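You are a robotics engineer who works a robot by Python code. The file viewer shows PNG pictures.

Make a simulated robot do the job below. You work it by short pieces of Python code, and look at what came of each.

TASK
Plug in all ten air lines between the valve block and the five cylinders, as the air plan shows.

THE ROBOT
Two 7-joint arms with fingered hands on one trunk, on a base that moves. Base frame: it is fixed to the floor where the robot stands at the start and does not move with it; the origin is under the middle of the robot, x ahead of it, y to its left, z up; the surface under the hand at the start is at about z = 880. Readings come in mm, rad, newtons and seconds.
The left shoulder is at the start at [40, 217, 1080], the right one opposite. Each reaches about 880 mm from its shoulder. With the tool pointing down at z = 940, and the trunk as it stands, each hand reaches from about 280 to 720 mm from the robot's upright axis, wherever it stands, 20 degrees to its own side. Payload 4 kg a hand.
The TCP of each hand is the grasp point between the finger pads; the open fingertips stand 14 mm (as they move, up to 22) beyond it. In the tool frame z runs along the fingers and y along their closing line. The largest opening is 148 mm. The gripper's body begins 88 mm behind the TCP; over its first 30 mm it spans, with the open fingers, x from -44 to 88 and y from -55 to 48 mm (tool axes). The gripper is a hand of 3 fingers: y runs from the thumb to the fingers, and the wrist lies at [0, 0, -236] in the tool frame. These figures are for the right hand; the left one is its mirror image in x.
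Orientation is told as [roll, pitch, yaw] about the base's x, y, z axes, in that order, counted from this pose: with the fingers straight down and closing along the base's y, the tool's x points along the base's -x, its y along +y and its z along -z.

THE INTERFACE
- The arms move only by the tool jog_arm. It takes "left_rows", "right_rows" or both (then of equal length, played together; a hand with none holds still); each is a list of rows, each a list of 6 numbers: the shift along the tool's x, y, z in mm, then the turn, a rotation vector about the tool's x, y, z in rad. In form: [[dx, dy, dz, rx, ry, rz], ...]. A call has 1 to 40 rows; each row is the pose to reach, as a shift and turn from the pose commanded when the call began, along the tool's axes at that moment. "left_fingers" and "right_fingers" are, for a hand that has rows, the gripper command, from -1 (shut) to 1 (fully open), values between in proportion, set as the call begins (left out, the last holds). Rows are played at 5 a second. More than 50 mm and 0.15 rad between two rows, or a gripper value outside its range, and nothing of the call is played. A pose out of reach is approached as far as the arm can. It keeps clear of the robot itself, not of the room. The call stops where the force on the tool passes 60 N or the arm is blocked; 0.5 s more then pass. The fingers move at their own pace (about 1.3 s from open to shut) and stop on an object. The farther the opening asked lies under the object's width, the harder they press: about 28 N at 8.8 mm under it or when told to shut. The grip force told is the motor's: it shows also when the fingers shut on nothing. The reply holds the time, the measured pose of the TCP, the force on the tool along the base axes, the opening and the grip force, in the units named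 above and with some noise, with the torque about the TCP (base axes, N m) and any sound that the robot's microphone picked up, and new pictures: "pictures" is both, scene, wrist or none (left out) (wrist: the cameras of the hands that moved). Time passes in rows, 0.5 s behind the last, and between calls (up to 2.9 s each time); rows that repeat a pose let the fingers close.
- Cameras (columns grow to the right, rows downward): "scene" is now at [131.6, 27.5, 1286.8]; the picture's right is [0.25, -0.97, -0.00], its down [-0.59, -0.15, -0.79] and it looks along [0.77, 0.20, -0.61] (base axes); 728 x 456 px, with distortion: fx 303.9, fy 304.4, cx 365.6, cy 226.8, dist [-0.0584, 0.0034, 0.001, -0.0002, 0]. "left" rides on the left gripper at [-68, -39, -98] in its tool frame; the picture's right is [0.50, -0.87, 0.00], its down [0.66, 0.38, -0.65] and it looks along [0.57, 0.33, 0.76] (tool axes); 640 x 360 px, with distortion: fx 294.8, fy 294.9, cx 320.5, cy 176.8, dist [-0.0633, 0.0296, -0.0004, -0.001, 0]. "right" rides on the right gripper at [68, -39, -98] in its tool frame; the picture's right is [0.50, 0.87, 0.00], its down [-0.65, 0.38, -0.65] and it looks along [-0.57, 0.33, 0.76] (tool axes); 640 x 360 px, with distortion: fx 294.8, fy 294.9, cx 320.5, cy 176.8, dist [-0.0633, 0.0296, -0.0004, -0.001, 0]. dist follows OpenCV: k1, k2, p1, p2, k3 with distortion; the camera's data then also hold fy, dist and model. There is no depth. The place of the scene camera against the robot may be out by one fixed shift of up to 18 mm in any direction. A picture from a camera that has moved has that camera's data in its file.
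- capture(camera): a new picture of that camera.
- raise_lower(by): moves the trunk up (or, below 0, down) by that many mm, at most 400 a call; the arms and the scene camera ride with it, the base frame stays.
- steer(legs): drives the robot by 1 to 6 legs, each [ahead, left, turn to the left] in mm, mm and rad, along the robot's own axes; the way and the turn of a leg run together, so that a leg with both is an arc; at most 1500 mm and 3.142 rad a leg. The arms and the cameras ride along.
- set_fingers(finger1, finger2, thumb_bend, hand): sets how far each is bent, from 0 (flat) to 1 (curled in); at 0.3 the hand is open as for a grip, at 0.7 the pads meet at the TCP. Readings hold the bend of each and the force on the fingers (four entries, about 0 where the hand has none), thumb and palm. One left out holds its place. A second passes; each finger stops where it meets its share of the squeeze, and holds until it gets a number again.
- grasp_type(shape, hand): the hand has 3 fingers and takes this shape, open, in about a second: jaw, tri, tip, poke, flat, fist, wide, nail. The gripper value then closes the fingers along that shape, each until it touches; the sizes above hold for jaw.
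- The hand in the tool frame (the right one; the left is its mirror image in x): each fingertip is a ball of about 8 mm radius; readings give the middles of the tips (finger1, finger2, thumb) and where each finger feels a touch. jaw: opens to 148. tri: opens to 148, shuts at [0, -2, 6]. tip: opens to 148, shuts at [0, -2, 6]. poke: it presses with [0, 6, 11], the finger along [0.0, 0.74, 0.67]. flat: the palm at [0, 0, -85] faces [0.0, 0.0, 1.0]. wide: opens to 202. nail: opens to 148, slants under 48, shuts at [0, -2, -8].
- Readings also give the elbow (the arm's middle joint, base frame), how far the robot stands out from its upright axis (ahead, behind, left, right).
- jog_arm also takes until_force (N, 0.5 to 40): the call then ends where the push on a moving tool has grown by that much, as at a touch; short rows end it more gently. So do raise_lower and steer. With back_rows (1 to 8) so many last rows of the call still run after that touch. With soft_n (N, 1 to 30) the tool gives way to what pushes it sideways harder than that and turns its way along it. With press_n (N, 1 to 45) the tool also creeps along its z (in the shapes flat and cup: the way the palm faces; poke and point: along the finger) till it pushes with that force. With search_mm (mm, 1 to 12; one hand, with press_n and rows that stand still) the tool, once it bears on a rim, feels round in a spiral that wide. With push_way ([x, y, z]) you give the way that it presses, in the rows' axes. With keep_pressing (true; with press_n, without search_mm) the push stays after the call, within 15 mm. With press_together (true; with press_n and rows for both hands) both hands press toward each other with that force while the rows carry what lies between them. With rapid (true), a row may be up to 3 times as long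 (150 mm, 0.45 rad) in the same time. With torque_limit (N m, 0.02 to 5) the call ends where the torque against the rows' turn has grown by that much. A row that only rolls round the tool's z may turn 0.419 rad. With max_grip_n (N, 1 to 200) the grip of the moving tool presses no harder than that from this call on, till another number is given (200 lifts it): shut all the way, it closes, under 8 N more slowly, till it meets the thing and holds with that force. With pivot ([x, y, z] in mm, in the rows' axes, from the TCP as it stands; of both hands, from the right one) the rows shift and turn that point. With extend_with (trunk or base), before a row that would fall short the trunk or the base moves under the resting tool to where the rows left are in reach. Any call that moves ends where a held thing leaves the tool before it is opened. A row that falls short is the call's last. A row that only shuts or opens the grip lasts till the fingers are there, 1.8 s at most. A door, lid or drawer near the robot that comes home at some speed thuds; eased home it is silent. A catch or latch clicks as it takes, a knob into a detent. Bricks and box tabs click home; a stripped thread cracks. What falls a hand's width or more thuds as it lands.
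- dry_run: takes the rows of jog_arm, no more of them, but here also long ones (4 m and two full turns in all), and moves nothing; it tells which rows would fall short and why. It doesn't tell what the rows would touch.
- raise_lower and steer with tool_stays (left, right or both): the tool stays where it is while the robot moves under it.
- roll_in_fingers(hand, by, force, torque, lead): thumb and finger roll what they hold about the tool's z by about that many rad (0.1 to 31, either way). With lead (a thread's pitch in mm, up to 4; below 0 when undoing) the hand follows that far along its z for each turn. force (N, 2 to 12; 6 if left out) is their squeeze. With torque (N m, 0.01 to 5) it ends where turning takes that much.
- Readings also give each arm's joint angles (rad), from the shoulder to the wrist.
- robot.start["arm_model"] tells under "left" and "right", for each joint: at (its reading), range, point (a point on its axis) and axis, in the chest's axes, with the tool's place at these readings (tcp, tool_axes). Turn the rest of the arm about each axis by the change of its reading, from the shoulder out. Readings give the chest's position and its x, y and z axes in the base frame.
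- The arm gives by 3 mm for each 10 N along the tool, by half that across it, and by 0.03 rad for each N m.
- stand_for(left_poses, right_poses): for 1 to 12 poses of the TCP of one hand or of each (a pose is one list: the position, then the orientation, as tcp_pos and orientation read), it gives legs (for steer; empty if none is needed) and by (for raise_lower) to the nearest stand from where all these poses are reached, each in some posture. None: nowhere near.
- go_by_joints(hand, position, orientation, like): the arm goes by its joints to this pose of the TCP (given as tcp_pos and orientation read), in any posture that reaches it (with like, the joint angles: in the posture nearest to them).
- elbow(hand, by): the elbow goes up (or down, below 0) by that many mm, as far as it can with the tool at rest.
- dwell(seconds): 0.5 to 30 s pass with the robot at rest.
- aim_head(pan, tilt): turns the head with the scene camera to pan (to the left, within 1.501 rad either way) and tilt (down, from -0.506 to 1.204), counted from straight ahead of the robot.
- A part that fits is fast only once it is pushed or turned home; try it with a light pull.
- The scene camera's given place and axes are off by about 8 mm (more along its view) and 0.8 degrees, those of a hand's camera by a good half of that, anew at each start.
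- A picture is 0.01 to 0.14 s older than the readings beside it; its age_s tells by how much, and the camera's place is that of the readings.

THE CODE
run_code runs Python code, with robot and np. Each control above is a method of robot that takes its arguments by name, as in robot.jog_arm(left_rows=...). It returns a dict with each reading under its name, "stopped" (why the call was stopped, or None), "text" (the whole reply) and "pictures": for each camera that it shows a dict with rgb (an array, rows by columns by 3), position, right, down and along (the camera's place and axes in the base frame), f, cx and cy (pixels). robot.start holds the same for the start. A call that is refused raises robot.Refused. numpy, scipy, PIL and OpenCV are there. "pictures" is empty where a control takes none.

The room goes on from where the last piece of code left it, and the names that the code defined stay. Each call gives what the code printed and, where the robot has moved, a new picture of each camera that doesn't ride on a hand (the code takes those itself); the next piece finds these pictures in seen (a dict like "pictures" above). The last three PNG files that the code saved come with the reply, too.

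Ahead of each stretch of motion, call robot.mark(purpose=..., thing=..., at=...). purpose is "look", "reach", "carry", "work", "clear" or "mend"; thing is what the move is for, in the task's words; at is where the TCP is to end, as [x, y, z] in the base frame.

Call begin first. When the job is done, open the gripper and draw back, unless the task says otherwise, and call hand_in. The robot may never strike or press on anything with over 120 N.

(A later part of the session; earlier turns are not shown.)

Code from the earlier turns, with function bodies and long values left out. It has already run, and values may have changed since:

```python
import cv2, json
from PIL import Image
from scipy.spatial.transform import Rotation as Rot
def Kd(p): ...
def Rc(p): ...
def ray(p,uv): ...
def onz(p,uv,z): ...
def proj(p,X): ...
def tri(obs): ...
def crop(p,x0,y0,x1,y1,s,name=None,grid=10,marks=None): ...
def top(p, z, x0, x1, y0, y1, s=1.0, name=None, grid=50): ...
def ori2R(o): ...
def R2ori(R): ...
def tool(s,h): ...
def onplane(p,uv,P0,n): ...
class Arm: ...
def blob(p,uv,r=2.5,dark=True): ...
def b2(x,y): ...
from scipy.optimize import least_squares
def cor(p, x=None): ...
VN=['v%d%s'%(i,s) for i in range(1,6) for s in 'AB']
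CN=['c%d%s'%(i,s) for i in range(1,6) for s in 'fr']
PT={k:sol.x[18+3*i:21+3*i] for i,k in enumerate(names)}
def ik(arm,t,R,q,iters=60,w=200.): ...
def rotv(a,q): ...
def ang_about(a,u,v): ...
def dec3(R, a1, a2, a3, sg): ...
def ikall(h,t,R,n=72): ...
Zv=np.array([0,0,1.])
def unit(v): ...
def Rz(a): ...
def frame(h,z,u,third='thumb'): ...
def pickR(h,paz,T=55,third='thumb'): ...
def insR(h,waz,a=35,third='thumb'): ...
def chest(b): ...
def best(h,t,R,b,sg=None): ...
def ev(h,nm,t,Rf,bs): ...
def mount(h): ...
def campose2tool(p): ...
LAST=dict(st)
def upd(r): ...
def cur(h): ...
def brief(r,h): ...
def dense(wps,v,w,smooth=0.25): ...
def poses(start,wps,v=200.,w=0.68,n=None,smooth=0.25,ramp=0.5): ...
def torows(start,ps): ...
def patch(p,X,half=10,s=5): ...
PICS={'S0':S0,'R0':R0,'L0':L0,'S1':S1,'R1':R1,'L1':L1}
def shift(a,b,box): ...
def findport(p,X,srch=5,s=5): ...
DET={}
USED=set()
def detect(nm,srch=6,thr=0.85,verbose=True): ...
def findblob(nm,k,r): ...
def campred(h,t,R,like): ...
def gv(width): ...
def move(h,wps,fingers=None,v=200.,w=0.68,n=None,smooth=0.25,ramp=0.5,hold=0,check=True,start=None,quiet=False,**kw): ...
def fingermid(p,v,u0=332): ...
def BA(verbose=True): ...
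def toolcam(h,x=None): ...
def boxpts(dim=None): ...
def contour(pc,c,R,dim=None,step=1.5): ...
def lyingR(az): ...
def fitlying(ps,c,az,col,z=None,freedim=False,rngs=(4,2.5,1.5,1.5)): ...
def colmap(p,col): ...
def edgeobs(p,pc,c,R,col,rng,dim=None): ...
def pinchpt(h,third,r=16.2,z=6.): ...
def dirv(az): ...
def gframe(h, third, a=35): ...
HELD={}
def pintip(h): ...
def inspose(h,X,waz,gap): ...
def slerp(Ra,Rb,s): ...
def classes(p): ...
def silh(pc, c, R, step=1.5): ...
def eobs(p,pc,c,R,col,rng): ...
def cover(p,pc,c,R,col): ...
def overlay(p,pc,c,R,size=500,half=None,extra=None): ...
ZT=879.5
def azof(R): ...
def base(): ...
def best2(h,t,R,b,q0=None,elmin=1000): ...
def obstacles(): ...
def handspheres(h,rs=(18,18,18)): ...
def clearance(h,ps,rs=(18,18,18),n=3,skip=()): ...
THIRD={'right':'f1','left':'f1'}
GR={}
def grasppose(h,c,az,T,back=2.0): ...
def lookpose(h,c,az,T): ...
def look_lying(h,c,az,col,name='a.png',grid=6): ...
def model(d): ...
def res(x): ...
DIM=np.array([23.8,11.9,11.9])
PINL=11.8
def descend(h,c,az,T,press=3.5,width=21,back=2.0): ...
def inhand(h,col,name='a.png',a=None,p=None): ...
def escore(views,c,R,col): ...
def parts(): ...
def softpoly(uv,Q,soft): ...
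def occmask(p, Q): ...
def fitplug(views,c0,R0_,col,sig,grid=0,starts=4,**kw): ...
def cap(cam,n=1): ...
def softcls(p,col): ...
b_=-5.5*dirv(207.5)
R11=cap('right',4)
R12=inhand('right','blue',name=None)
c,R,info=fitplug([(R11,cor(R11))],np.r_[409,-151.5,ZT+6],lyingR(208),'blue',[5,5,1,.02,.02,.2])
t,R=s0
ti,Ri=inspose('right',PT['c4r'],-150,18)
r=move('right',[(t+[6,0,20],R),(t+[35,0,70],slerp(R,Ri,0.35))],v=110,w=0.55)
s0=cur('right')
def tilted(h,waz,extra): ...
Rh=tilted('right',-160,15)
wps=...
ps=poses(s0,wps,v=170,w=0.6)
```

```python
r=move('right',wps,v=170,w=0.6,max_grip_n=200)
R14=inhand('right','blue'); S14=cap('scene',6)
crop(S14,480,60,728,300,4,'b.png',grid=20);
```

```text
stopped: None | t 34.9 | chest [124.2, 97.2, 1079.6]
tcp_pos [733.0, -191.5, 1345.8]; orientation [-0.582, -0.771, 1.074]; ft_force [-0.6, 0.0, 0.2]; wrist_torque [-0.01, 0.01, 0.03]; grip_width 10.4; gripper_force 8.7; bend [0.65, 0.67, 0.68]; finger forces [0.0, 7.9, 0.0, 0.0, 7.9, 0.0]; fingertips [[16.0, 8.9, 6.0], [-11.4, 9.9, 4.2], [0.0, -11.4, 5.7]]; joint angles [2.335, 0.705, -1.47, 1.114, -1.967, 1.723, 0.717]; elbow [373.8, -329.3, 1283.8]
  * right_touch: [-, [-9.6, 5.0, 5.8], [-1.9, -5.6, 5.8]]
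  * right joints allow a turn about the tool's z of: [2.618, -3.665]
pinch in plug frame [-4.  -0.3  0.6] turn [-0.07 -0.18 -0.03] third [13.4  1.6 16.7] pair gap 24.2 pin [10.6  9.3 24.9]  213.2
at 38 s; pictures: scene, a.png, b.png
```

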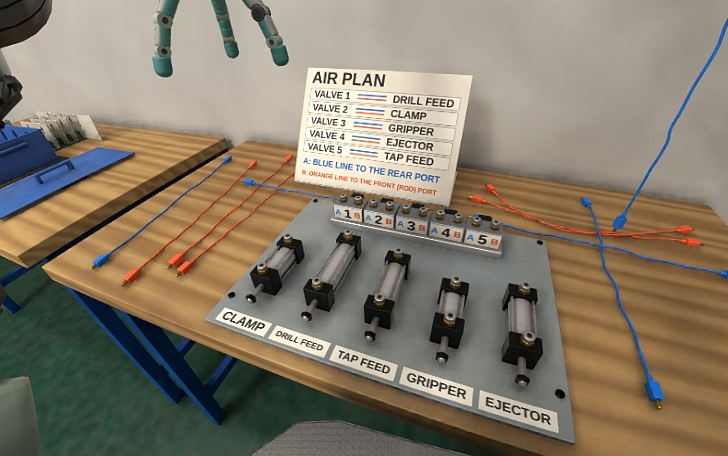

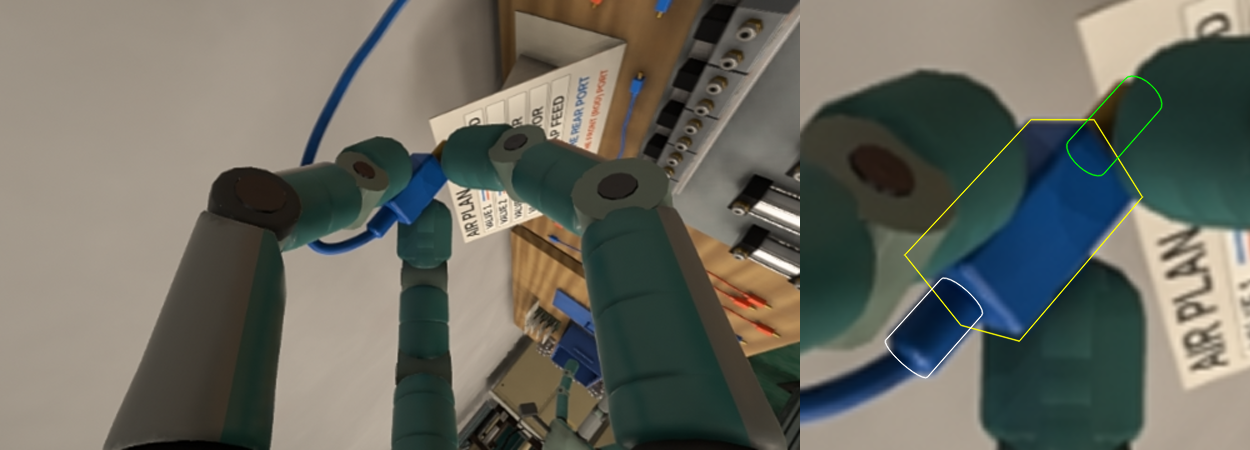

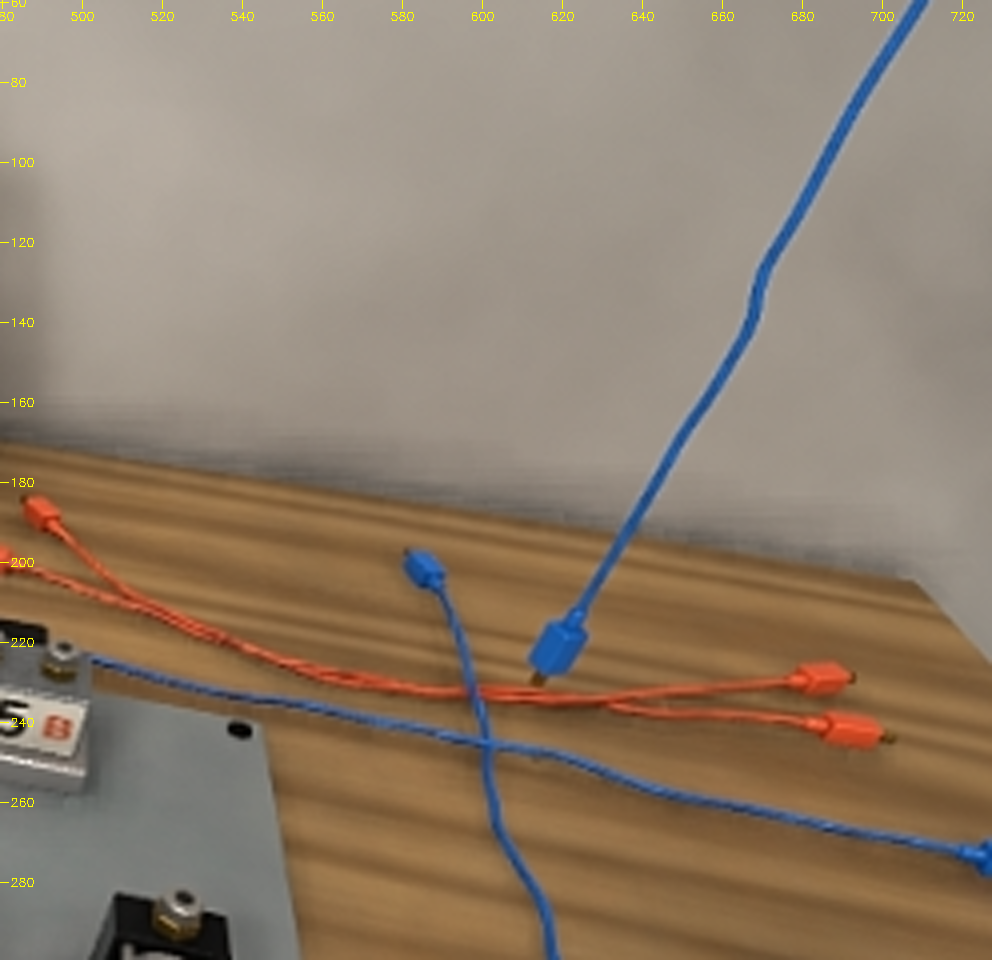

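```python
s0=cur('right'); ti,Ri=inspose('right',PT['c4r'],-155,14)
wps=[(np.array([680,-270,1335.]),s0[1]),(np.array([672,-262,1275.]),slerp(s0[1],Ri,0.2)),(np.array([635,-160,1200.]),slerp(s0[1],Ri,0.6)),(np.array([595,-10,1090.]),Ri),(ti+[0,-5,35],Ri),(ti,Ri)]
ps=poses(s0,wps,v=150,w=0.6,smooth=0.18); print(len(ps),clearance('right',ps+[inspose('right',PT['c4r'],-155,-11.8)],(19,13,13),4))
r=move('right',wps,v=150,w=0.6,smooth=0.18)
R15=inhand('right','blue'); S15=cap('scene',6); PICS['R15']=R15; detect('R15')
t,R=campose2tool(R15); print('pin - port',(t+R@pintip('right')-PT['c4r']).round(1),'axis',(R@HELD['right'][1][:,0]).round(2))
```

```text
23 [(-1.3, 'port c4r', 'f1', 23), (2.6, 'cyl4', 'f1', 23), (15.1, 'port c4f', 'f1', 23), (35.3, 'rod4', 'f1', 23)]
stopped: None | t 45.5 | chest [123.1, 100.5, 1079.5]
tcp_pos [575.4, 67.8, 984.5]; orientation [-0.489, -0.646, 1.07]; ft_force [0.0, -0.9, -0.6]; wrist_torque [0.02, 0.04, 0.02]; grip_width 10.4; gripper_force 7.9; bend [0.65, 0.67, 0.68]; finger forces [0.1, 7.8, 0.0, 0.0, 7.8, 0.0]; fingertips [[16.0, 8.9, 6.0], [-11.4, 9.9, 4.2], [0.0, -11.4, 5.7]]; joint angles [1.92, 0.476, -1.648, 2.429, -2.637, 1.744, 2.173]; elbow [481.2, -259.0, 1195.9]
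  * right_touch: [-, [-8.8, 4.7, 4.5], [-2.5, -6.6, 4.7]]
  * right joints allow a turn about the tool's z of: [1.222, -6.283]
pinch in plug frame [-4.1 -0.1  0.8] turn [-0.03 -0.22 -0.02] third [14.   2.2 16. ] pair gap 24.2 pin [11.4  9.5 24.3]  221.8
R15 c1f:0.90(2.4,5.8) c3f:0.97(1.9,2.7) v4A:0.87(3.7,2.9) v4B:0.92(3.8,2.4)
pin - port [-0.8  1.  12.7] axis [-0.04 -0.03 -1.  ]
at 46 s; pictures: scene, a.png
```

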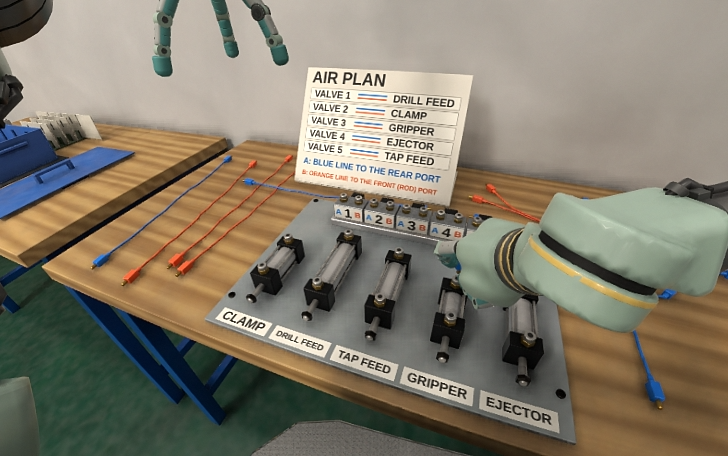

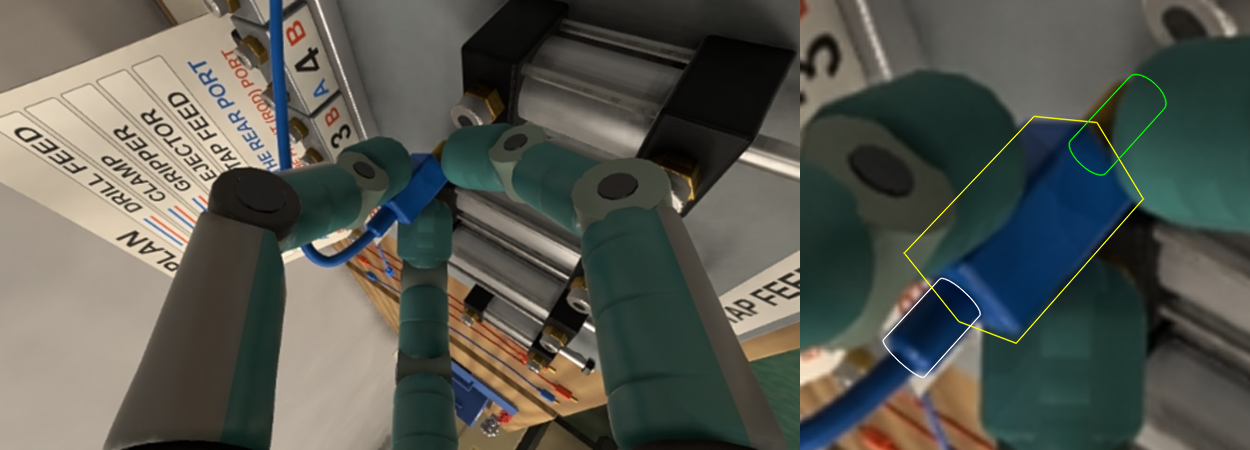

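```python
t,R=campose2tool(R15); pc=cor(R15)
ring=lambda X,r:X+r*np.c_[np.cos(np.linspace(0,6.28,12)),np.sin(np.linspace(0,6.28,12)),np.zeros(12)]
a=crop(R15,330,60,420,150,8,marks=proj(pc,np.vstack([PT['c4r'],t+R@pintip('right')])))
b=crop(S15,425,225,497,297,10,marks=proj(cor(S15),np.vstack([PT['c4r'],t+R@pintip('right')])))
Image.fromarray(np.hstack([a,b])).save('a.png')
crop(R15,0,0,640,360,2,'b.png',grid=40,marks=proj(pc,np.array([PT[k] for k in CN+VN])));
```

```text
at 46 s; pictures: a.png, b.png
```

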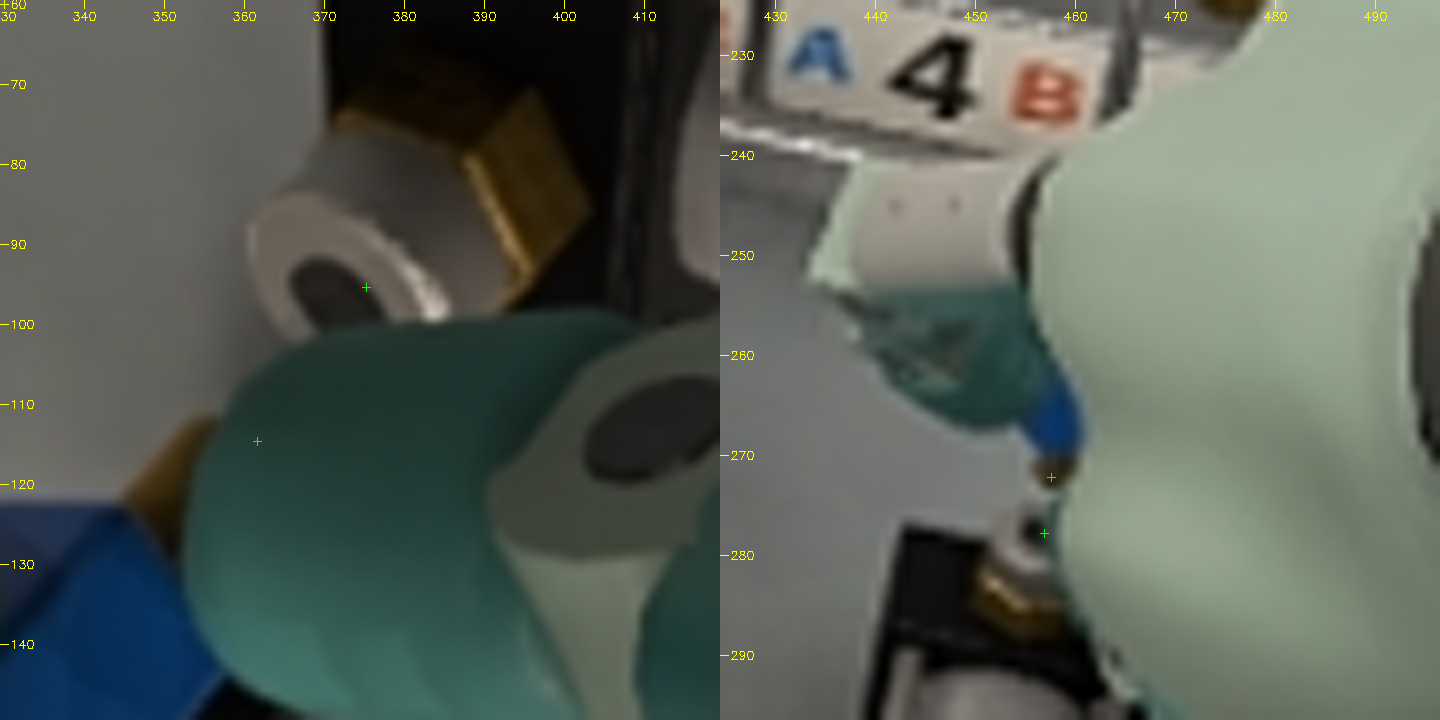

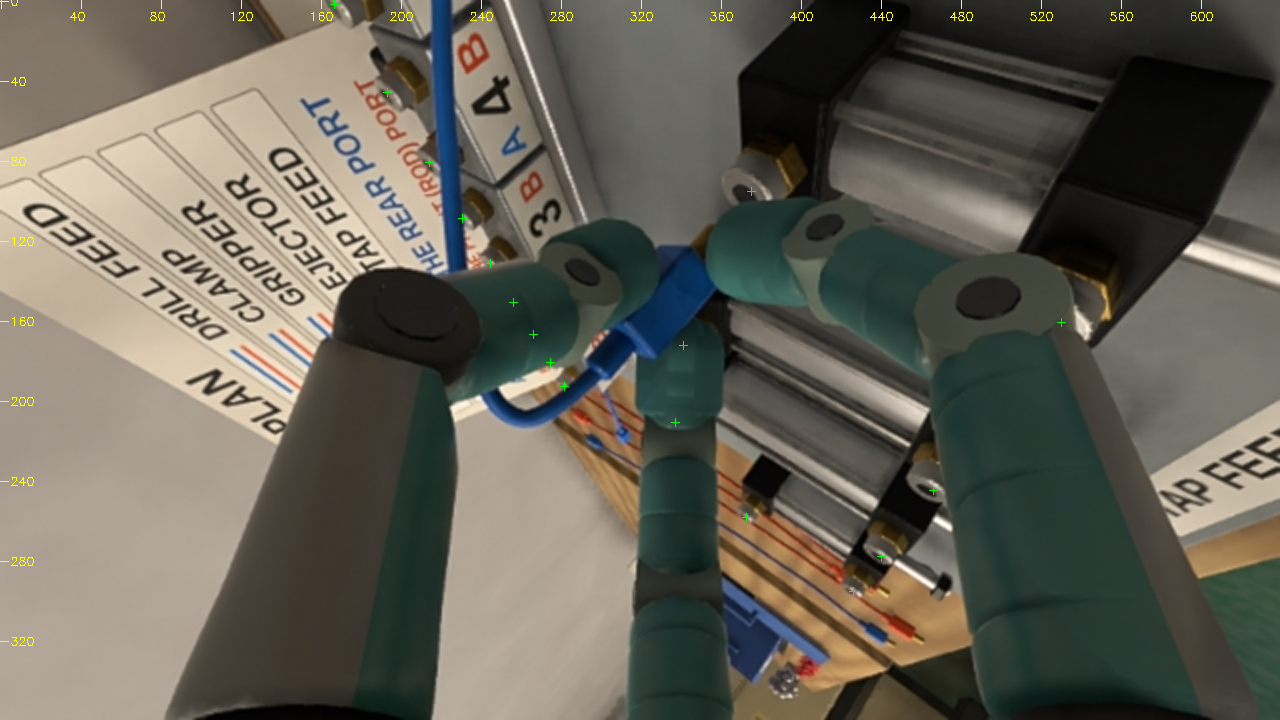

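```python
def findport(p,X,srch=5,s=5,pc=None):
    if pc is None: pc=cor(p)
    uv0=proj(pc,X); H,W=p['rgb'].shape[:2]
    if not(5<uv0[0]<W-5 and 5<uv0[1]<H-5): return None,0,None
    v=unit(pc['position']-X)
    if v[2]<0.2: return None,0,None
    if 'valid' not in p:
        cl=classes(p); bad=(cl['fing']|cl['blue']|cl['orange']).astype(np.uint8); bad=cv2.morphologyEx(bad,cv2.MORPH_OPEN,np.ones((2,2),np.uint8))
        p['valid']=1-cv2.dilate(bad,np.ones((3,3),np.uint8)).astype(np.float32)
    half=7+srch; a=np.arange(-half*s,half*s+1)/s; A,B=np.meshgrid(a,a,indexing='ij')
    uv=proj(pc,np.stack([X[0]-A,X[1]-B,np.full_like(A,X[2])],-1)).astype(np.float32)
    g=cv2.remap(p['rgbf'][...,2].astype(np.float32),uv[...,0],uv[...,1],cv2.INTER_CUBIC); V=cv2.remap(p['valid'],uv[...,0],uv[...,1],cv2.INTER_LINEAR)
    a=np.arange(-7*s,7*s+1)/s; A,B=np.meshgrid(a,a,indexing='ij'); r=np.hypot(A,B)
    dep=(X-pc['position'])@pc['along']; sig=dep/pc['f']*0.7/np.sqrt(v[2])
    T=cv2.GaussianBlur(((r>3.3)&(r<7.5)).astype(np.float32),(0,0),sig*s); M=(r<5.4).astype(np.float32)
    cc=lambda a_,b_:cv2.matchTemplate(a_.astype(np.float32),b_.astype(np.float32),cv2.TM_CCORR).astype(float)
    n=cc(V,M)+1e-6; sg,st_=cc(V*g,M),cc(V,M*T); c=(cc(V*g,M*T)-sg*st_/n)/np.sqrt(np.maximum((cc(V*g*g,M)-sg*sg/n),n*9)*np.maximum(cc(V,M*T*T)-st_*st_/n,1e-3))
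    c=np.where(n/M.sum()>0.5,c,0)
    i,j=np.unravel_index(c.argmax(),c.shape); sc=c[i,j]; di=dj=0
    if 0<i<c.shape[0]-1 and 0<j<c.shape[1]-1 and min(c[i-1,j],c[i+1,j],c[i,j-1],c[i,j+1])>0:
        di=0.5*(c[i-1,j]-c[i+1,j])/(c[i-1,j]-2*c[i,j]+c[i+1,j]); dj=0.5*(c[i,j-1]-c[i,j+1])/(c[i,j-1]-2*c[i,j]+c[i,j+1])
    else: sc=0
    Xn=X-np.array([(i+di)/s-srch,(j+dj)/s-srch,0])
    return proj(pc,Xn),sc,Xn
def boardpose(p,extra={},verbose=True,thr=0.86):
    # the hand's pose against the board, from the ports in view and the reading
    ob={}
    for k in CN+VN:
        if k in USED: continue
        uv,sc,Xn=findport(p,PT[k],7)
        if uv is not None and sc>thr: ob[k]=uv
    ob.update(extra); h=p['cam']; t0,R0_=campose2tool(p); tc=toolcam(h); ks=list(ob)
    f=lambda x:(t0+x[:3],Rot.from_rotvec(x[3:]).as_matrix()@R0_)
    def res(x):
        t,R=f(x); r=[x/np.array([1.2,1.2,1.0,.003,.003,.003])]
        if ks: r.append(((proj(tc,(np.array([PT[k] for k in ks])-t)@R)-np.array([ob[k] for k in ks]))/0.5).ravel())
        return np.concatenate(r)
    sol=least_squares(res,np.zeros(6),loss='soft_l1',x_scale=[1,1,1,.003,.003,.003])
    if verbose: print('ports',{k:(sol.fun[6+2*i:8+2*i]*0.5).round(1).tolist() for i,k in enumerate(ks)},'shift',sol.x[:3].round(1),sol.x[3:].round(4))
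    p['ports']=ob
    return f(sol.x)
for k in list(DET):
    if k[0]=='R15': del DET[k]
t,R=boardpose(R15); print(R15['ports'].get('c4r'))
print('pin - port',(t+R@pintip('right')-PT['c4r']).round(1))
for k,uv in R15['ports'].items(): DET['R15',k]=(uv,0.5)
BA()
t,R=boardpose(R15); print('pin - port',(t+R@pintip('right')-PT['c4r']).round(1))
```

```text
ports {'c1f': [0.4, 0.0], 'c2f': [-0.1, -0.0], 'c3f': [-0.0, 0.1], 'c4r': [0.1, 0.0], 'v4A': [-0.2, -0.3], 'v4B': [0.1, 0.0]} shift [-1.8 -1.5 -0.5] [-0.0006  0.0008  0.0001]
[371.72973382  97.42376959]
pin - port [-2.6 -0.5 12.2]
scene [ 7.39  6.57 -5.69] [ 0.0006 -0.017   0.0111] sd [0.9 0.8 0.6] [0.0015 0.0018 0.0013]
left [2.75 0.06 1.68] [-0.0031  0.0046  0.0018] sd [2.1 1.9 1.5] [0.0047 0.0046 0.0035]
right [-4.67  4.07  3.12] [-0.0043 -0.0038  0.0064] sd [0.4 0.5 0.7] [0.0012 0.0014 0.0015]
cost 34.6 n 284
{'c1f': [538.3, 376.2, 943.5], 'c4r': [582.3, 71.3, 943.5], 'c5f': [504.0, -22.3, 943.5], 'v1A': [761.3, 309.9, 951.3], 'v5B': [735.1, 5.0, 951.3], 'bFR': [464.9, -71.2, 888.4]} sd c4r [0.4 0.6 0.5] pitch 34.0 100.02
pose noise {'L1': (0.2, 0.0004), 'R2': (0.3, 0.0002), 'S2': (0.1, 0.0002), 'R7': (0.1, 0.001), 'S7': (0.1, 0.0003), 'R15': (0.8, 0.0006)}
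ports {'c1f': [0.4, 0.0], 'c2f': [-0.1, -0.0], 'c3f': [-0.0, 0.0], 'c4r': [0.1, 0.0], 'v4A': [-0.2, -0.2], 'v4B': [0.1, 0.0]} shift [-0.6 -0.9 -0.1] [-0.0006  0.0006  0.0001]
pin - port [-1.8 -0.1 11.7]
at 46 s; pictures: none, as the robot has not moved
```

```python
inhand('right','blue',name=None,p=R15); t,R=boardpose(R15)
def aim(h,t,R,X):
    # smallest turn that makes the pin upright; returns a function of the pin's height over the port
    ax=R@HELD[h][1][:,0]; Rn=Rot.align_vectors([-Zv],[ax])[0].as_matrix()@R
    return lambda gap:(X+[0,0,gap]-Rn@pintip(h),Rn)
print('pin - port',(t+R@pintip('right')-PT['c4r']).round(1),(R@HELD['right'][1][:,0]).round(3))
f=aim('right',t,R,PT['c4r'])
ps=[f(g) for g in (9,6,3.5,2,1,0,-1,-2,-3,-4,-5,-6)]
robot.mark(purpose='work',thing='plug the blue line into the gripper cylinder rear port',at=f(-11.8)[0].tolist())
r=upd(robot.jog_arm(right_rows=torows((t,R),ps),until_force=3)); brief(r,'right')
R16=inhand('right','blue'); t,R=boardpose(R16); print('pin - port',(t+R@pintip('right')-PT['c4r']).round(1),(R@HELD['right'][1][:,0]).round(3))
```

```text
pinch in plug frame [-3.6 -0.1 -0.1] turn [-0.02 -0.22 -0.01] third [14.6  2.2 15.1] pair gap 24.2 pin [11.7  9.5 23.2]  222.9
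ports {'c1f': [0.4, 0.0], 'c2f': [-0.1, -0.0], 'c3f': [-0.0, 0.0], 'c4r': [0.1, 0.0], 'v4A': [-0.2, -0.2], 'v4B': [0.1, 0.0]} shift [-0.6 -0.9 -0.1] [-0.0006  0.0006  0.0001]
pin - port [-2.6 -0.5 12.2] [-0.039 -0.029 -0.999]
stopped: stopped in row 11 (right hand): the force on the tool changed by as much as was asked; the commanded pose now lies on the row's line, as far along as the tool got | t 48.1 | chest [123.0, 100.5, 1079.5]
tcp_pos [578.1, 67.8, 972.0]; orientation [-0.519, -0.69, 1.088]; ft_force [0.0, -0.4, 1.2]; wrist_torque [-0.01, 0.0, 0.0]; grip_width 10.8; gripper_force 8.0; bend [0.65, 0.67, 0.68]; finger forces [0.1, 8.0, 0.0, 0.0, 8.1, 0.0]; fingertips [[16.0, 8.9, 6.0], [-11.4, 9.9, 4.2], [-0.3, -12.4, 6.7]]; joint angles [1.88, 0.48, -1.691, 2.463, -2.766, 1.756, 2.22]; elbow [479.3, -262.0, 1178.8]
  * right_touch: [-, [-8.8, 4.8, 4.8], [-1.8, -6.8, 6.3]]
  * right joints allow a turn about the tool's z of: [0.873, -6.283]
  * stopped in row 11 (right hand): the force on the tool changed by as much as was asked; the commanded pose now lies on the row's line, as far along as the tool got
pinch in plug frame [-2.9 -0.1 -0.4] turn [-0.05 -0.23 -0.03] third [15.2  1.8 15.3] pair gap 25.0 pin [11.3  9.3 22.9]  220.0
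ports {'c3f': [-0.1, -0.0], 'v4A': [0.5, 0.4], 'v4B': [-0.1, -0.5]} shift [ 0.3  0.  -0.9] [ 0.0001  0.0015 -0.0003]
pin - port [2.  0.4 0. ] [-0.01   0.013 -1.   ]
at 48 s; pictures: scene, a.png
```

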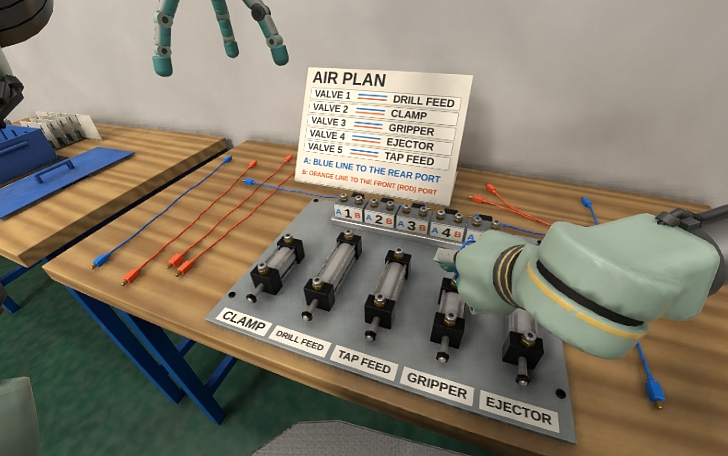

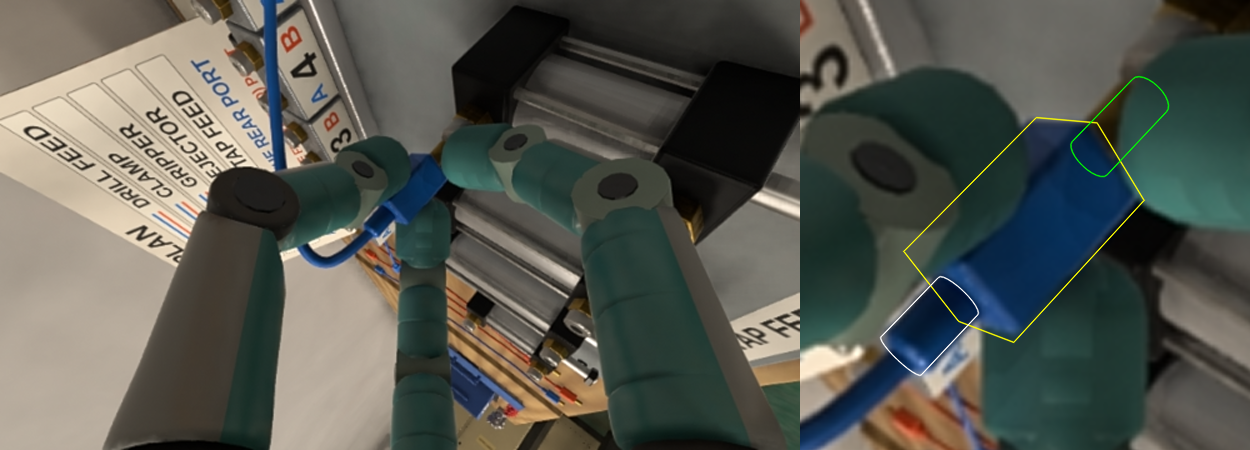

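```python
tc=toolcam('right'); t5,R5_=boardpose(R15,verbose=False); t6,R6_=boardpose(R16,verbose=False)
ring=lambda X,r,n=16:X+r*np.c_[np.cos(np.arange(n)*2*np.pi/n),np.sin(np.arange(n)*2*np.pi/n),np.zeros(n)]
mk=np.vstack([ring(PT['c4r'],7),ring(PT['c4r']-[0,0,7.5],7.2)])
def bright(p,g=1.8): q=dict(p); q['rgb']=np.clip(p['rgbf']*g,0,255).astype(np.uint8); return q
a=crop(bright(R15),330,40,420,140,8,marks=proj(tc,(mk-t5)@R5_)); b=crop(bright(R16),330,40,420,140,8,marks=proj(tc,(mk-t6)@R6_))
Image.fromarray(np.hstack([a,b])).save('a.png')
print(robot.dry_run(right_rows=[[0,0,0,0,0,0]])['text'])
```

```text
every row is in reach
right fingertips at the last pose, as now bent (base frame): [[570.0, 64.0, 952.0], [578.0, 83.0, 970.0], [589.0, 61.0, 970.0]]
at 48 s; pictures: scene, a.png
```

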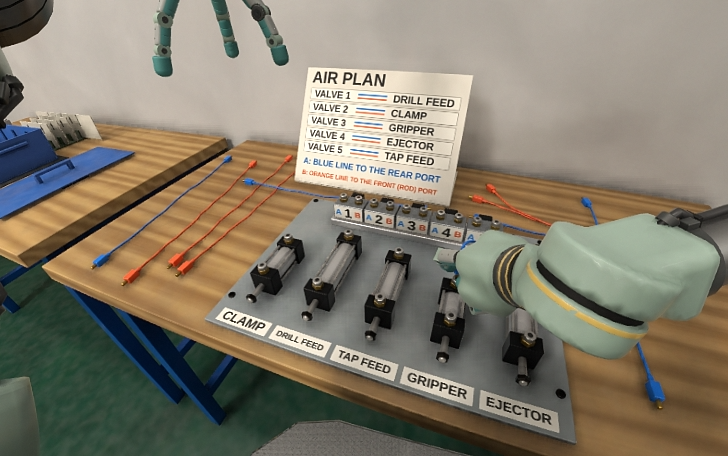

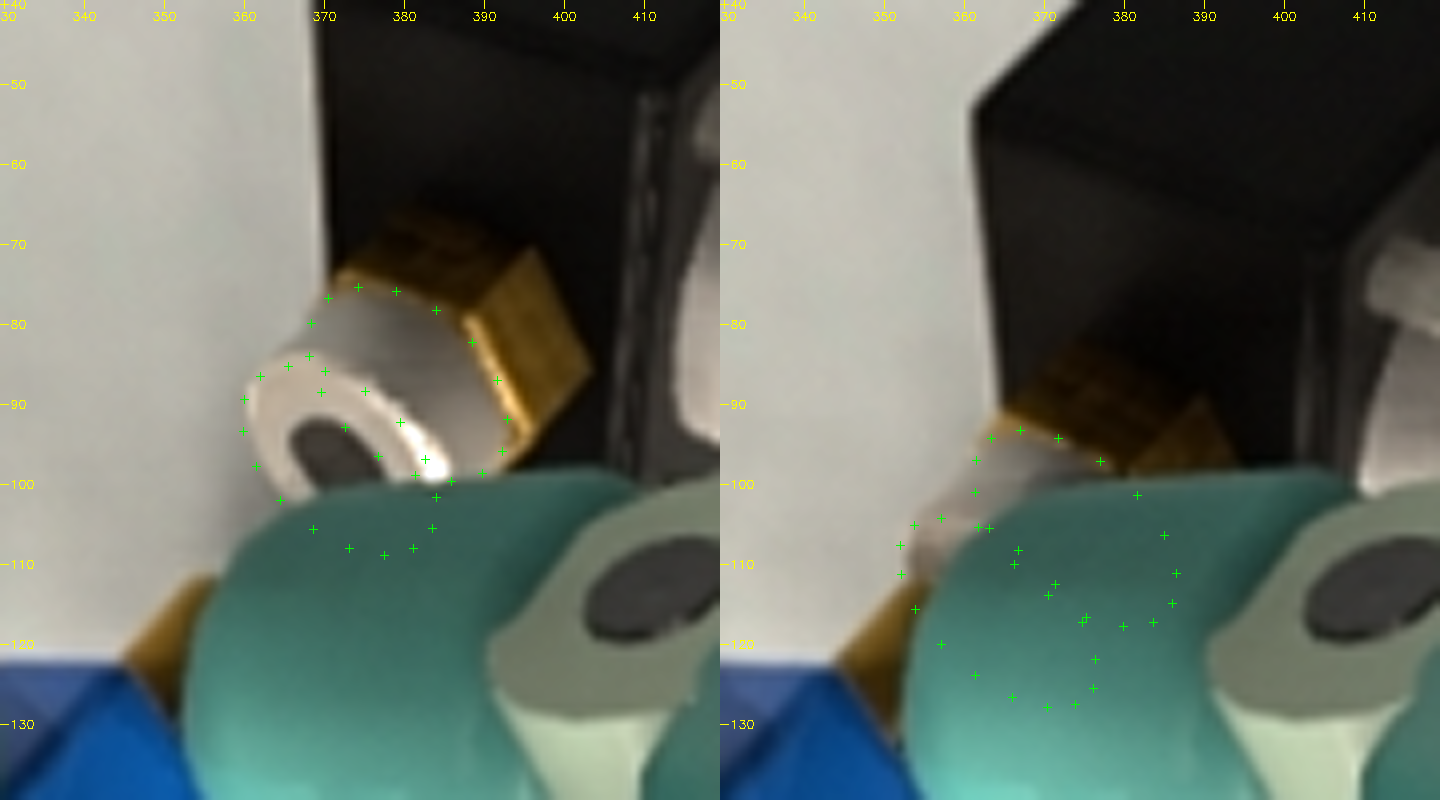

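```python
t,R=t6,R6_; f=aim('right',t,R,PT['c4r'])
ps=[(t+[-0.5,0,1.5],R)]+[f(g) for g in (1.8,1.2,0.5,-0.3,-1.2,-2.2,-3.2,-4.2,-5.2,-6.2)]
r=upd(robot.jog_arm(right_rows=torows((t,R),ps),until_force=4)); brief(r,'right')
R17=inhand('right','blue',name=None); t,R=boardpose(R17); print('pin - port',(t+R@pintip('right')-PT['c4r']).round(1),(R@HELD['right'][1][:,0]).round(3))
a=crop(bright(R17),290,60,420,190,6,marks=proj(tc,np.vstack([(mk-t)@R,pintip('right')]))); Image.fromarray(a).save('a.png')
```

```text
stopped: stopped in row 11 (right hand): the force on the tool changed by as much as was asked; the commanded pose now lies on the row's line, as far along as the tool got | t 51.0 | chest [123.3, 100.5, 1079.5]
tcp_pos [574.9, 68.3, 964.8]; orientation [-0.537, -0.681, 1.1]; ft_force [-0.9, 0.4, -0.8]; wrist_torque [0.0, -0.03, 0.02]; grip_width 11.0; gripper_force 7.6; bend [0.65, 0.67, 0.68]; finger forces [0.2, 7.5, 0.0, 0.0, 7.5, 0.0]; fingertips [[16.0, 8.9, 6.0], [-11.2, 8.1, 5.1], [-0.5, -10.6, 6.3]]; joint angles [1.883, 0.464, -1.707, 2.478, -2.793, 1.782, 2.225]; elbow [484.1, -254.9, 1181.1]
  * right_touch: [-, [-7.9, 3.9, 5.3], [-2.1, -7.3, 5.4]]
  * right joints allow a turn about the tool's z of: [0.873, -6.283]
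  * stopped in row 11 (right hand): the force on the tool changed by as much as was asked; the commanded pose now lies on the row's line, as far along as the tool got
pinch in plug frame [-3.4 -0.2 -0.3] turn [-0.04 -0.26 -0.04] third [15.2  1.9 14.9] pair gap 21.6 pin [12.   9.9 22.8]  216.6
ports {'c3f': [0.1, 0.1], 'v4A': [-0.6, -0.6], 'v4B': [0.4, 0.3]} shift [-1.1 -0.  -0.1] [0.0001 0.0004 0.0002]
pin - port [-1.4 -0.9 -4.3] [-0.037 -0.011 -0.999]
at 51 s; pictures: scene, a.png
```

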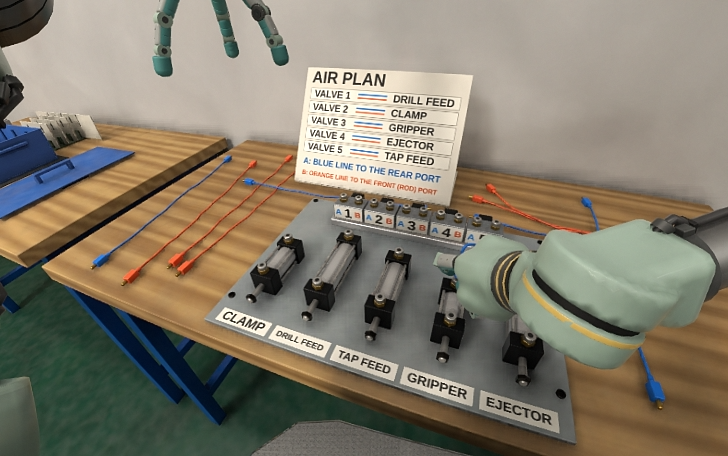

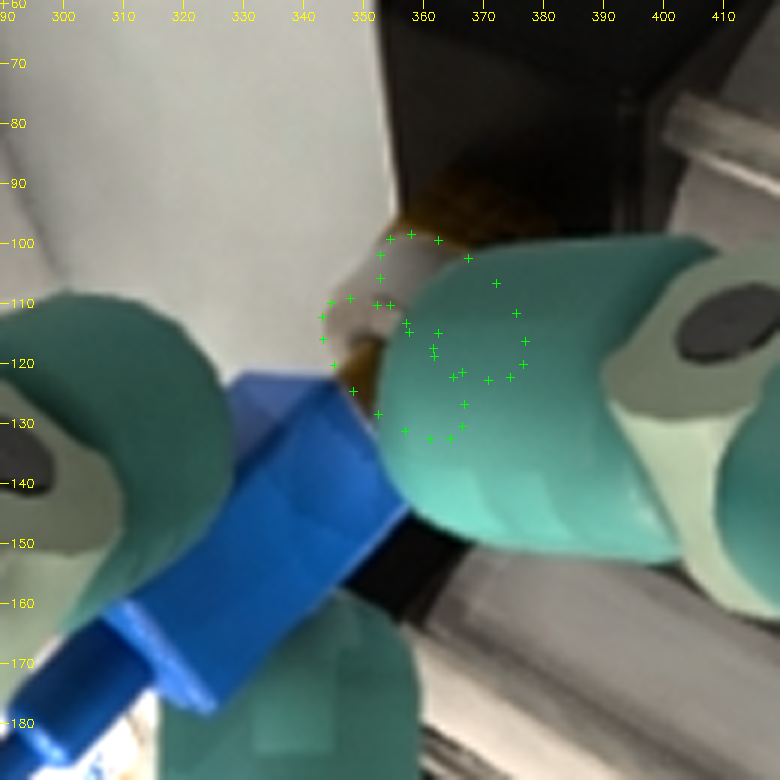

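```python
ps=[(t+[0.7*min(i/3,1),0.4*min(i/3,1),-1.2*i],R) for i in range(1,12)]
r=upd(robot.jog_arm(right_rows=torows((t,R),ps),until_force=14)); brief(r,'right')
R18=inhand('right','blue',name=None); t,R=boardpose(R18); print('pin - port',(t+R@pintip('right')-PT['c4r']).round(1),(R@HELD['right'][1][:,0]).round(3))
a=crop(bright(R18),290,60,420,190,6,marks=proj(tc,np.vstack([(mk-t)@R,pintip('right')]))); Image.fromarray(a).save('a.png')
```

```text
stopped: stopped in row 10 (right hand): the force on the tool changed by as much as was asked; the commanded pose now lies on the row's line, as far along as the tool got | t 53.5 | chest [122.6, 100.4, 1079.5]
tcp_pos [575.6, 67.6, 964.5]; orientation [-0.54, -0.681, 1.1]; ft_force [-2.2, -0.4, 2.7]; wrist_torque [-0.03, 0.04, -0.02]; grip_width 9.0; gripper_force 9.1; bend [0.67, 0.68, 0.68]; finger forces [2.8, 7.7, 0.0, 0.0, 7.8, 0.1]; fingertips [[14.7, 8.4, 3.3], [-11.3, 8.5, 5.1], [-0.3, -11.7, 6.3]]; joint angles [1.873, 0.464, -1.71, 2.478, -2.806, 1.785, 2.224]; elbow [485.6, -252.2, 1176.8]
  * right_touch: [[13.8, 5.9, 12.4], [-9.0, 3.9, 4.9], [-1.9, -7.5, 5.7]]
  * right joints allow a turn about the tool's z of: [0.873, -6.283]
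  * stopped in row 10 (right hand): the force on the tool changed by as much as was asked; the commanded pose now lies on the row's line, as far along as the tool got
pinch in plug frame [-2.7 -0.2  0.2] turn [-0.03 -0.26 -0.04] third [13.1  1.4 16.7] pair gap 23.0 pin [11.2  9.1 22.8]  210.8
ports {'c3f': [-0.0, -0.0], 'v4A': [-0.0, 0.0], 'v4B': [0.1, -0.1]} shift [ 0.4 -0.4 -0.7] [-0.0002  0.0004 -0.0005]
pin - port [-0.8 -1.1 -6.4] [-0.031 -0.004 -0.999]
at 54 s; pictures: scene, a.png
```

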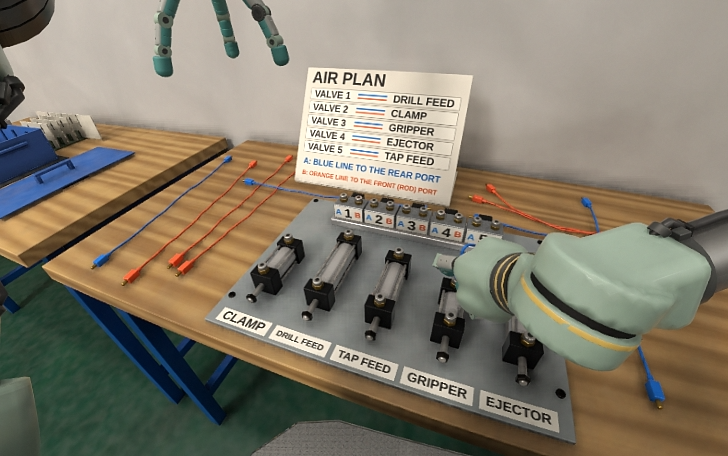

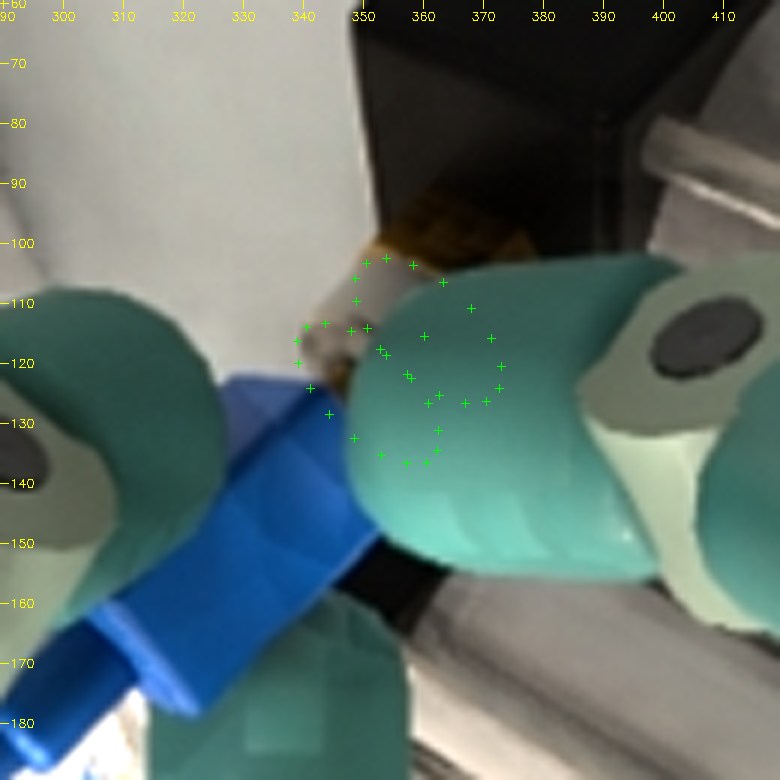

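```python
def pairmid(h):
    tips=np.array(LAST[h+'_fingertips']); return (tips[1:] if THIRD[h]=='f1' else tips[:2]).mean(0)
def pivot_pose(h,t,R,deg,dz=0,P=None):
    P=pairmid(h) if P is None else P; Pw=t+R@P; ax=unit(np.cross(R[:,2],-Zv)); Rn=rotv(ax,np.radians(deg))@R
    return Pw+[0,0,dz]-Rn@P,Rn
print('tilt',np.degrees(np.arccos(-R[2,2])))
ps=[pivot_pose('right',t,R,d,z) for d,z in ((2,0),(6,0),(11,-0.5),(16,-1),(20,-2),(22,-3.5),(22,-5),(22,-6.5),(22,-8),(22,-9.5),(22,-11),(22,-12.5),(22,-14))]
print(robot.dry_run(right_rows=torows((t,R),ps))['text'])
r=upd(robot.jog_arm(right_rows=torows((t,R),ps),until_force=14)); brief(r,'right')
GR['right']['a']=28
R19=inhand('right','blue',name=None); t,R=boardpose(R19); print('pin - port',(t+R@pintip('right')-PT['c4r']).round(1),(R@HELD['right'][1][:,0]).round(3))
a=crop(bright(R19),270,60,420,190,6,marks=proj(tc,np.vstack([(mk-t)@R,pintip('right')]))); Image.fromarray(a).save('a.png')
```

```text
tilt 48.1500650251056
every row is in reach
right fingertips at the last pose, as now bent (base frame): [[564.0, 63.0, 941.0], [578.0, 82.0, 949.0], [587.0, 61.0, 949.0]]
stopped: None | t 56.5 | chest [121.8, 101.0, 1079.0]
tcp_pos [575.7, 67.1, 956.6]; orientation [-0.26, -0.388, 0.955]; ft_force [-1.5, 0.4, 9.3]; wrist_torque [0.03, -0.05, -0.02]; grip_width 12.3; gripper_force 8.2; bend [0.64, 0.68, 0.68]; finger forces [0.1, 8.5, 0.1, 0.0, 7.8, 0.0]; fingertips [[17.4, 10.1, 6.5], [-9.8, 8.0, 3.6], [-0.3, -11.0, 6.0]]; joint angles [1.864, 0.445, -1.588, 2.185, -2.283, 1.721, 1.918]; elbow [487.7, -246.6, 1177.1]
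  * right_touch: [-, [-8.7, 3.1, 7.2], [-3.0, -8.0, 6.7]]
  * right joints allow a turn about the tool's z of: [1.571, -5.236]
pinch in plug frame [6.2 0.  0.2] turn [-0.01 -0.01 -0.03] third [19.8  1.4 21.5] pair gap 21.4 pin [ 1.8  3.  20.2]  182.1
ports {'c2f': [0.0, -0.0], 'c3f': [-0.2, -0.2], 'c3r': [0.0, 0.1], 'v4A': [0.1, 0.2], 'v4B': [0.1, 0.1], 'v5A': [0.3, 0.1], 'v5B': [-0.2, -0.4]} shift [-0.3  0.4 -0.5] [-0.0002 -0.0002 -0.0001]
pin - port [-0.5 -0.7 -7.4] [-0.038 -0.005 -0.999]
at 57 s; pictures: scene, a.png
```

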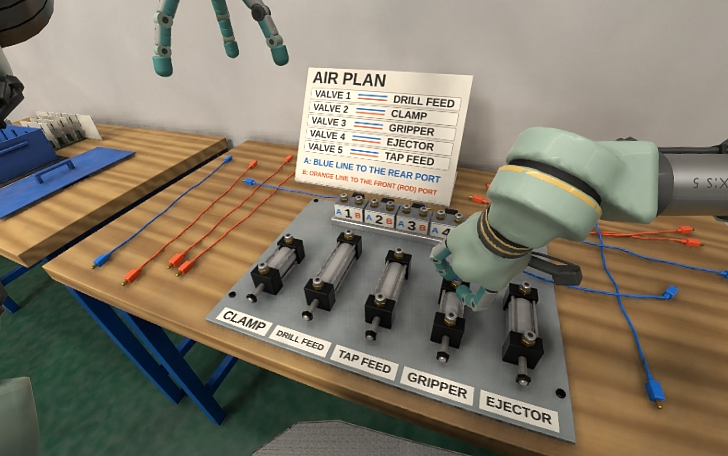

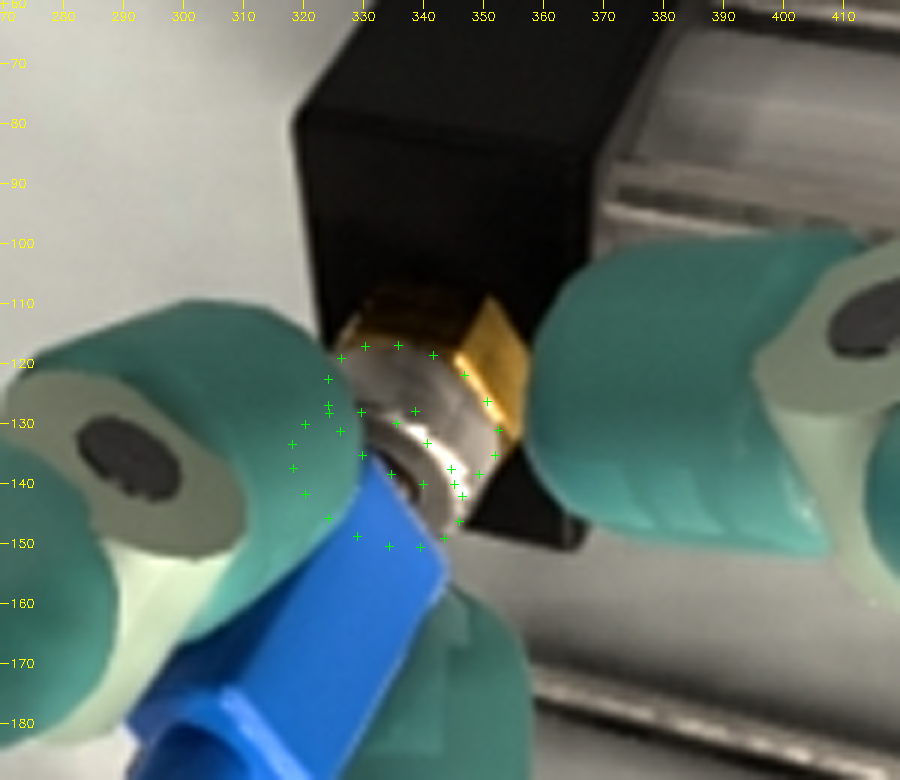

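```python
def upright(h,R,waz,a):
    return insR(h,waz,a,THIRD[h])
c,Rh=HELD['right']; Rw=R@Rh; waz=np.degrees(np.arctan2(Rw[1,2],Rw[0,2])); print(waz)
cw=PT['c4r']+[0,0,-7.4+PINL+DIM[0]/2]; Rn=upright('right',R,waz,14)
tn=cw+[0,0,4]-0.5*dirv(waz)-Rn@pinchpt('right','f1',14)
ps=[(t+[0,0,2],R)]+poses((t+[0,0,2],R),[(tn,Rn)],n=4)
robot.mark(purpose='mend',thing='blue air line plug, half in its port',at=tn.tolist())
r=upd(robot.jog_arm(right_rows=torows((t,R),ps),right_fingers=gv(23)))
p=cap('right',3)
r=upd(robot.jog_arm(right_rows=[[0]*6]*3,right_fingers=-1)); brief(r,'right')
GR['right']['a']=14
R20=inhand('right','blue',name=None); t,R=boardpose(R20); print('pin - port',(t+R@pintip('right')-PT['c4r']).round(1),(R@HELD['right'][1][:,0]).round(3))
a=crop(bright(p),270,70,400,210,5); b=crop(bright(R20),270,70,400,210,5,marks=proj(tc,np.vstack([(mk-t)@R,pintip('right')]))); Image.fromarray(np.hstack([a,b])).save('a.png')
```

```text
-158.15607947912332
stopped: None | t 59.7 | chest [125.2, 99.5, 1078.9]
tcp_pos [574.9, 67.9, 962.8]; orientation [-0.12, -0.209, 0.917]; ft_force [-2.1, -1.0, 0.3]; wrist_torque [-0.01, 0.06, 0.03]; grip_width 8.4; gripper_force 21.3; bend [0.72, 0.68, 0.66]; finger forces [12.1, 11.1, 0.0, 0.1, 12.1, 0.1]; fingertips [[2.9, 2.5, 4.8], [-11.1, 6.9, 4.9], [-0.3, -12.4, 4.7]]; joint angles [1.885, 0.4, -1.573, 1.977, -2.042, 1.785, 1.702]; elbow [489.0, -232.5, 1187.4]
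  * left_mean force: [0.02, 0.05, 0.12]
  * right_mean force: [-0.42, -0.08, 0.0]
  * right_touch: [[-0.4, 0.2, 6.5], [-8.5, 2.8, 4.7], [-2.0, -8.6, 4.4]]
  * right joints allow a turn about the tool's z of: [1.92, -4.712]
pinch in plug frame [ 2.6 -0.1  1.6] turn [-0.09 -0.04 -0.03] third [ 5.4 -1.1 11.2] pair gap 22.1 pin [-2.3  0.1 25.5]  163.0
ports {'c1f': [0.3, -0.1], 'c2f': [-0.2, 0.0], 'c2r': [0.1, 0.1], 'c3f': [-0.1, 0.1], 'c3r': [-0.1, 0.1], 'v4A': [0.1, 0.1], 'v4B': [0.0, -0.0], 'v5A': [-0.1, -0.2]} shift [ 0.  -0.6  0.9] [0.0008 0.0003 0.0001]
pin - port [-0.5  0.2 -5.4] [-0.055  0.013 -0.998]
at 60 s; pictures: scene, a.png
```

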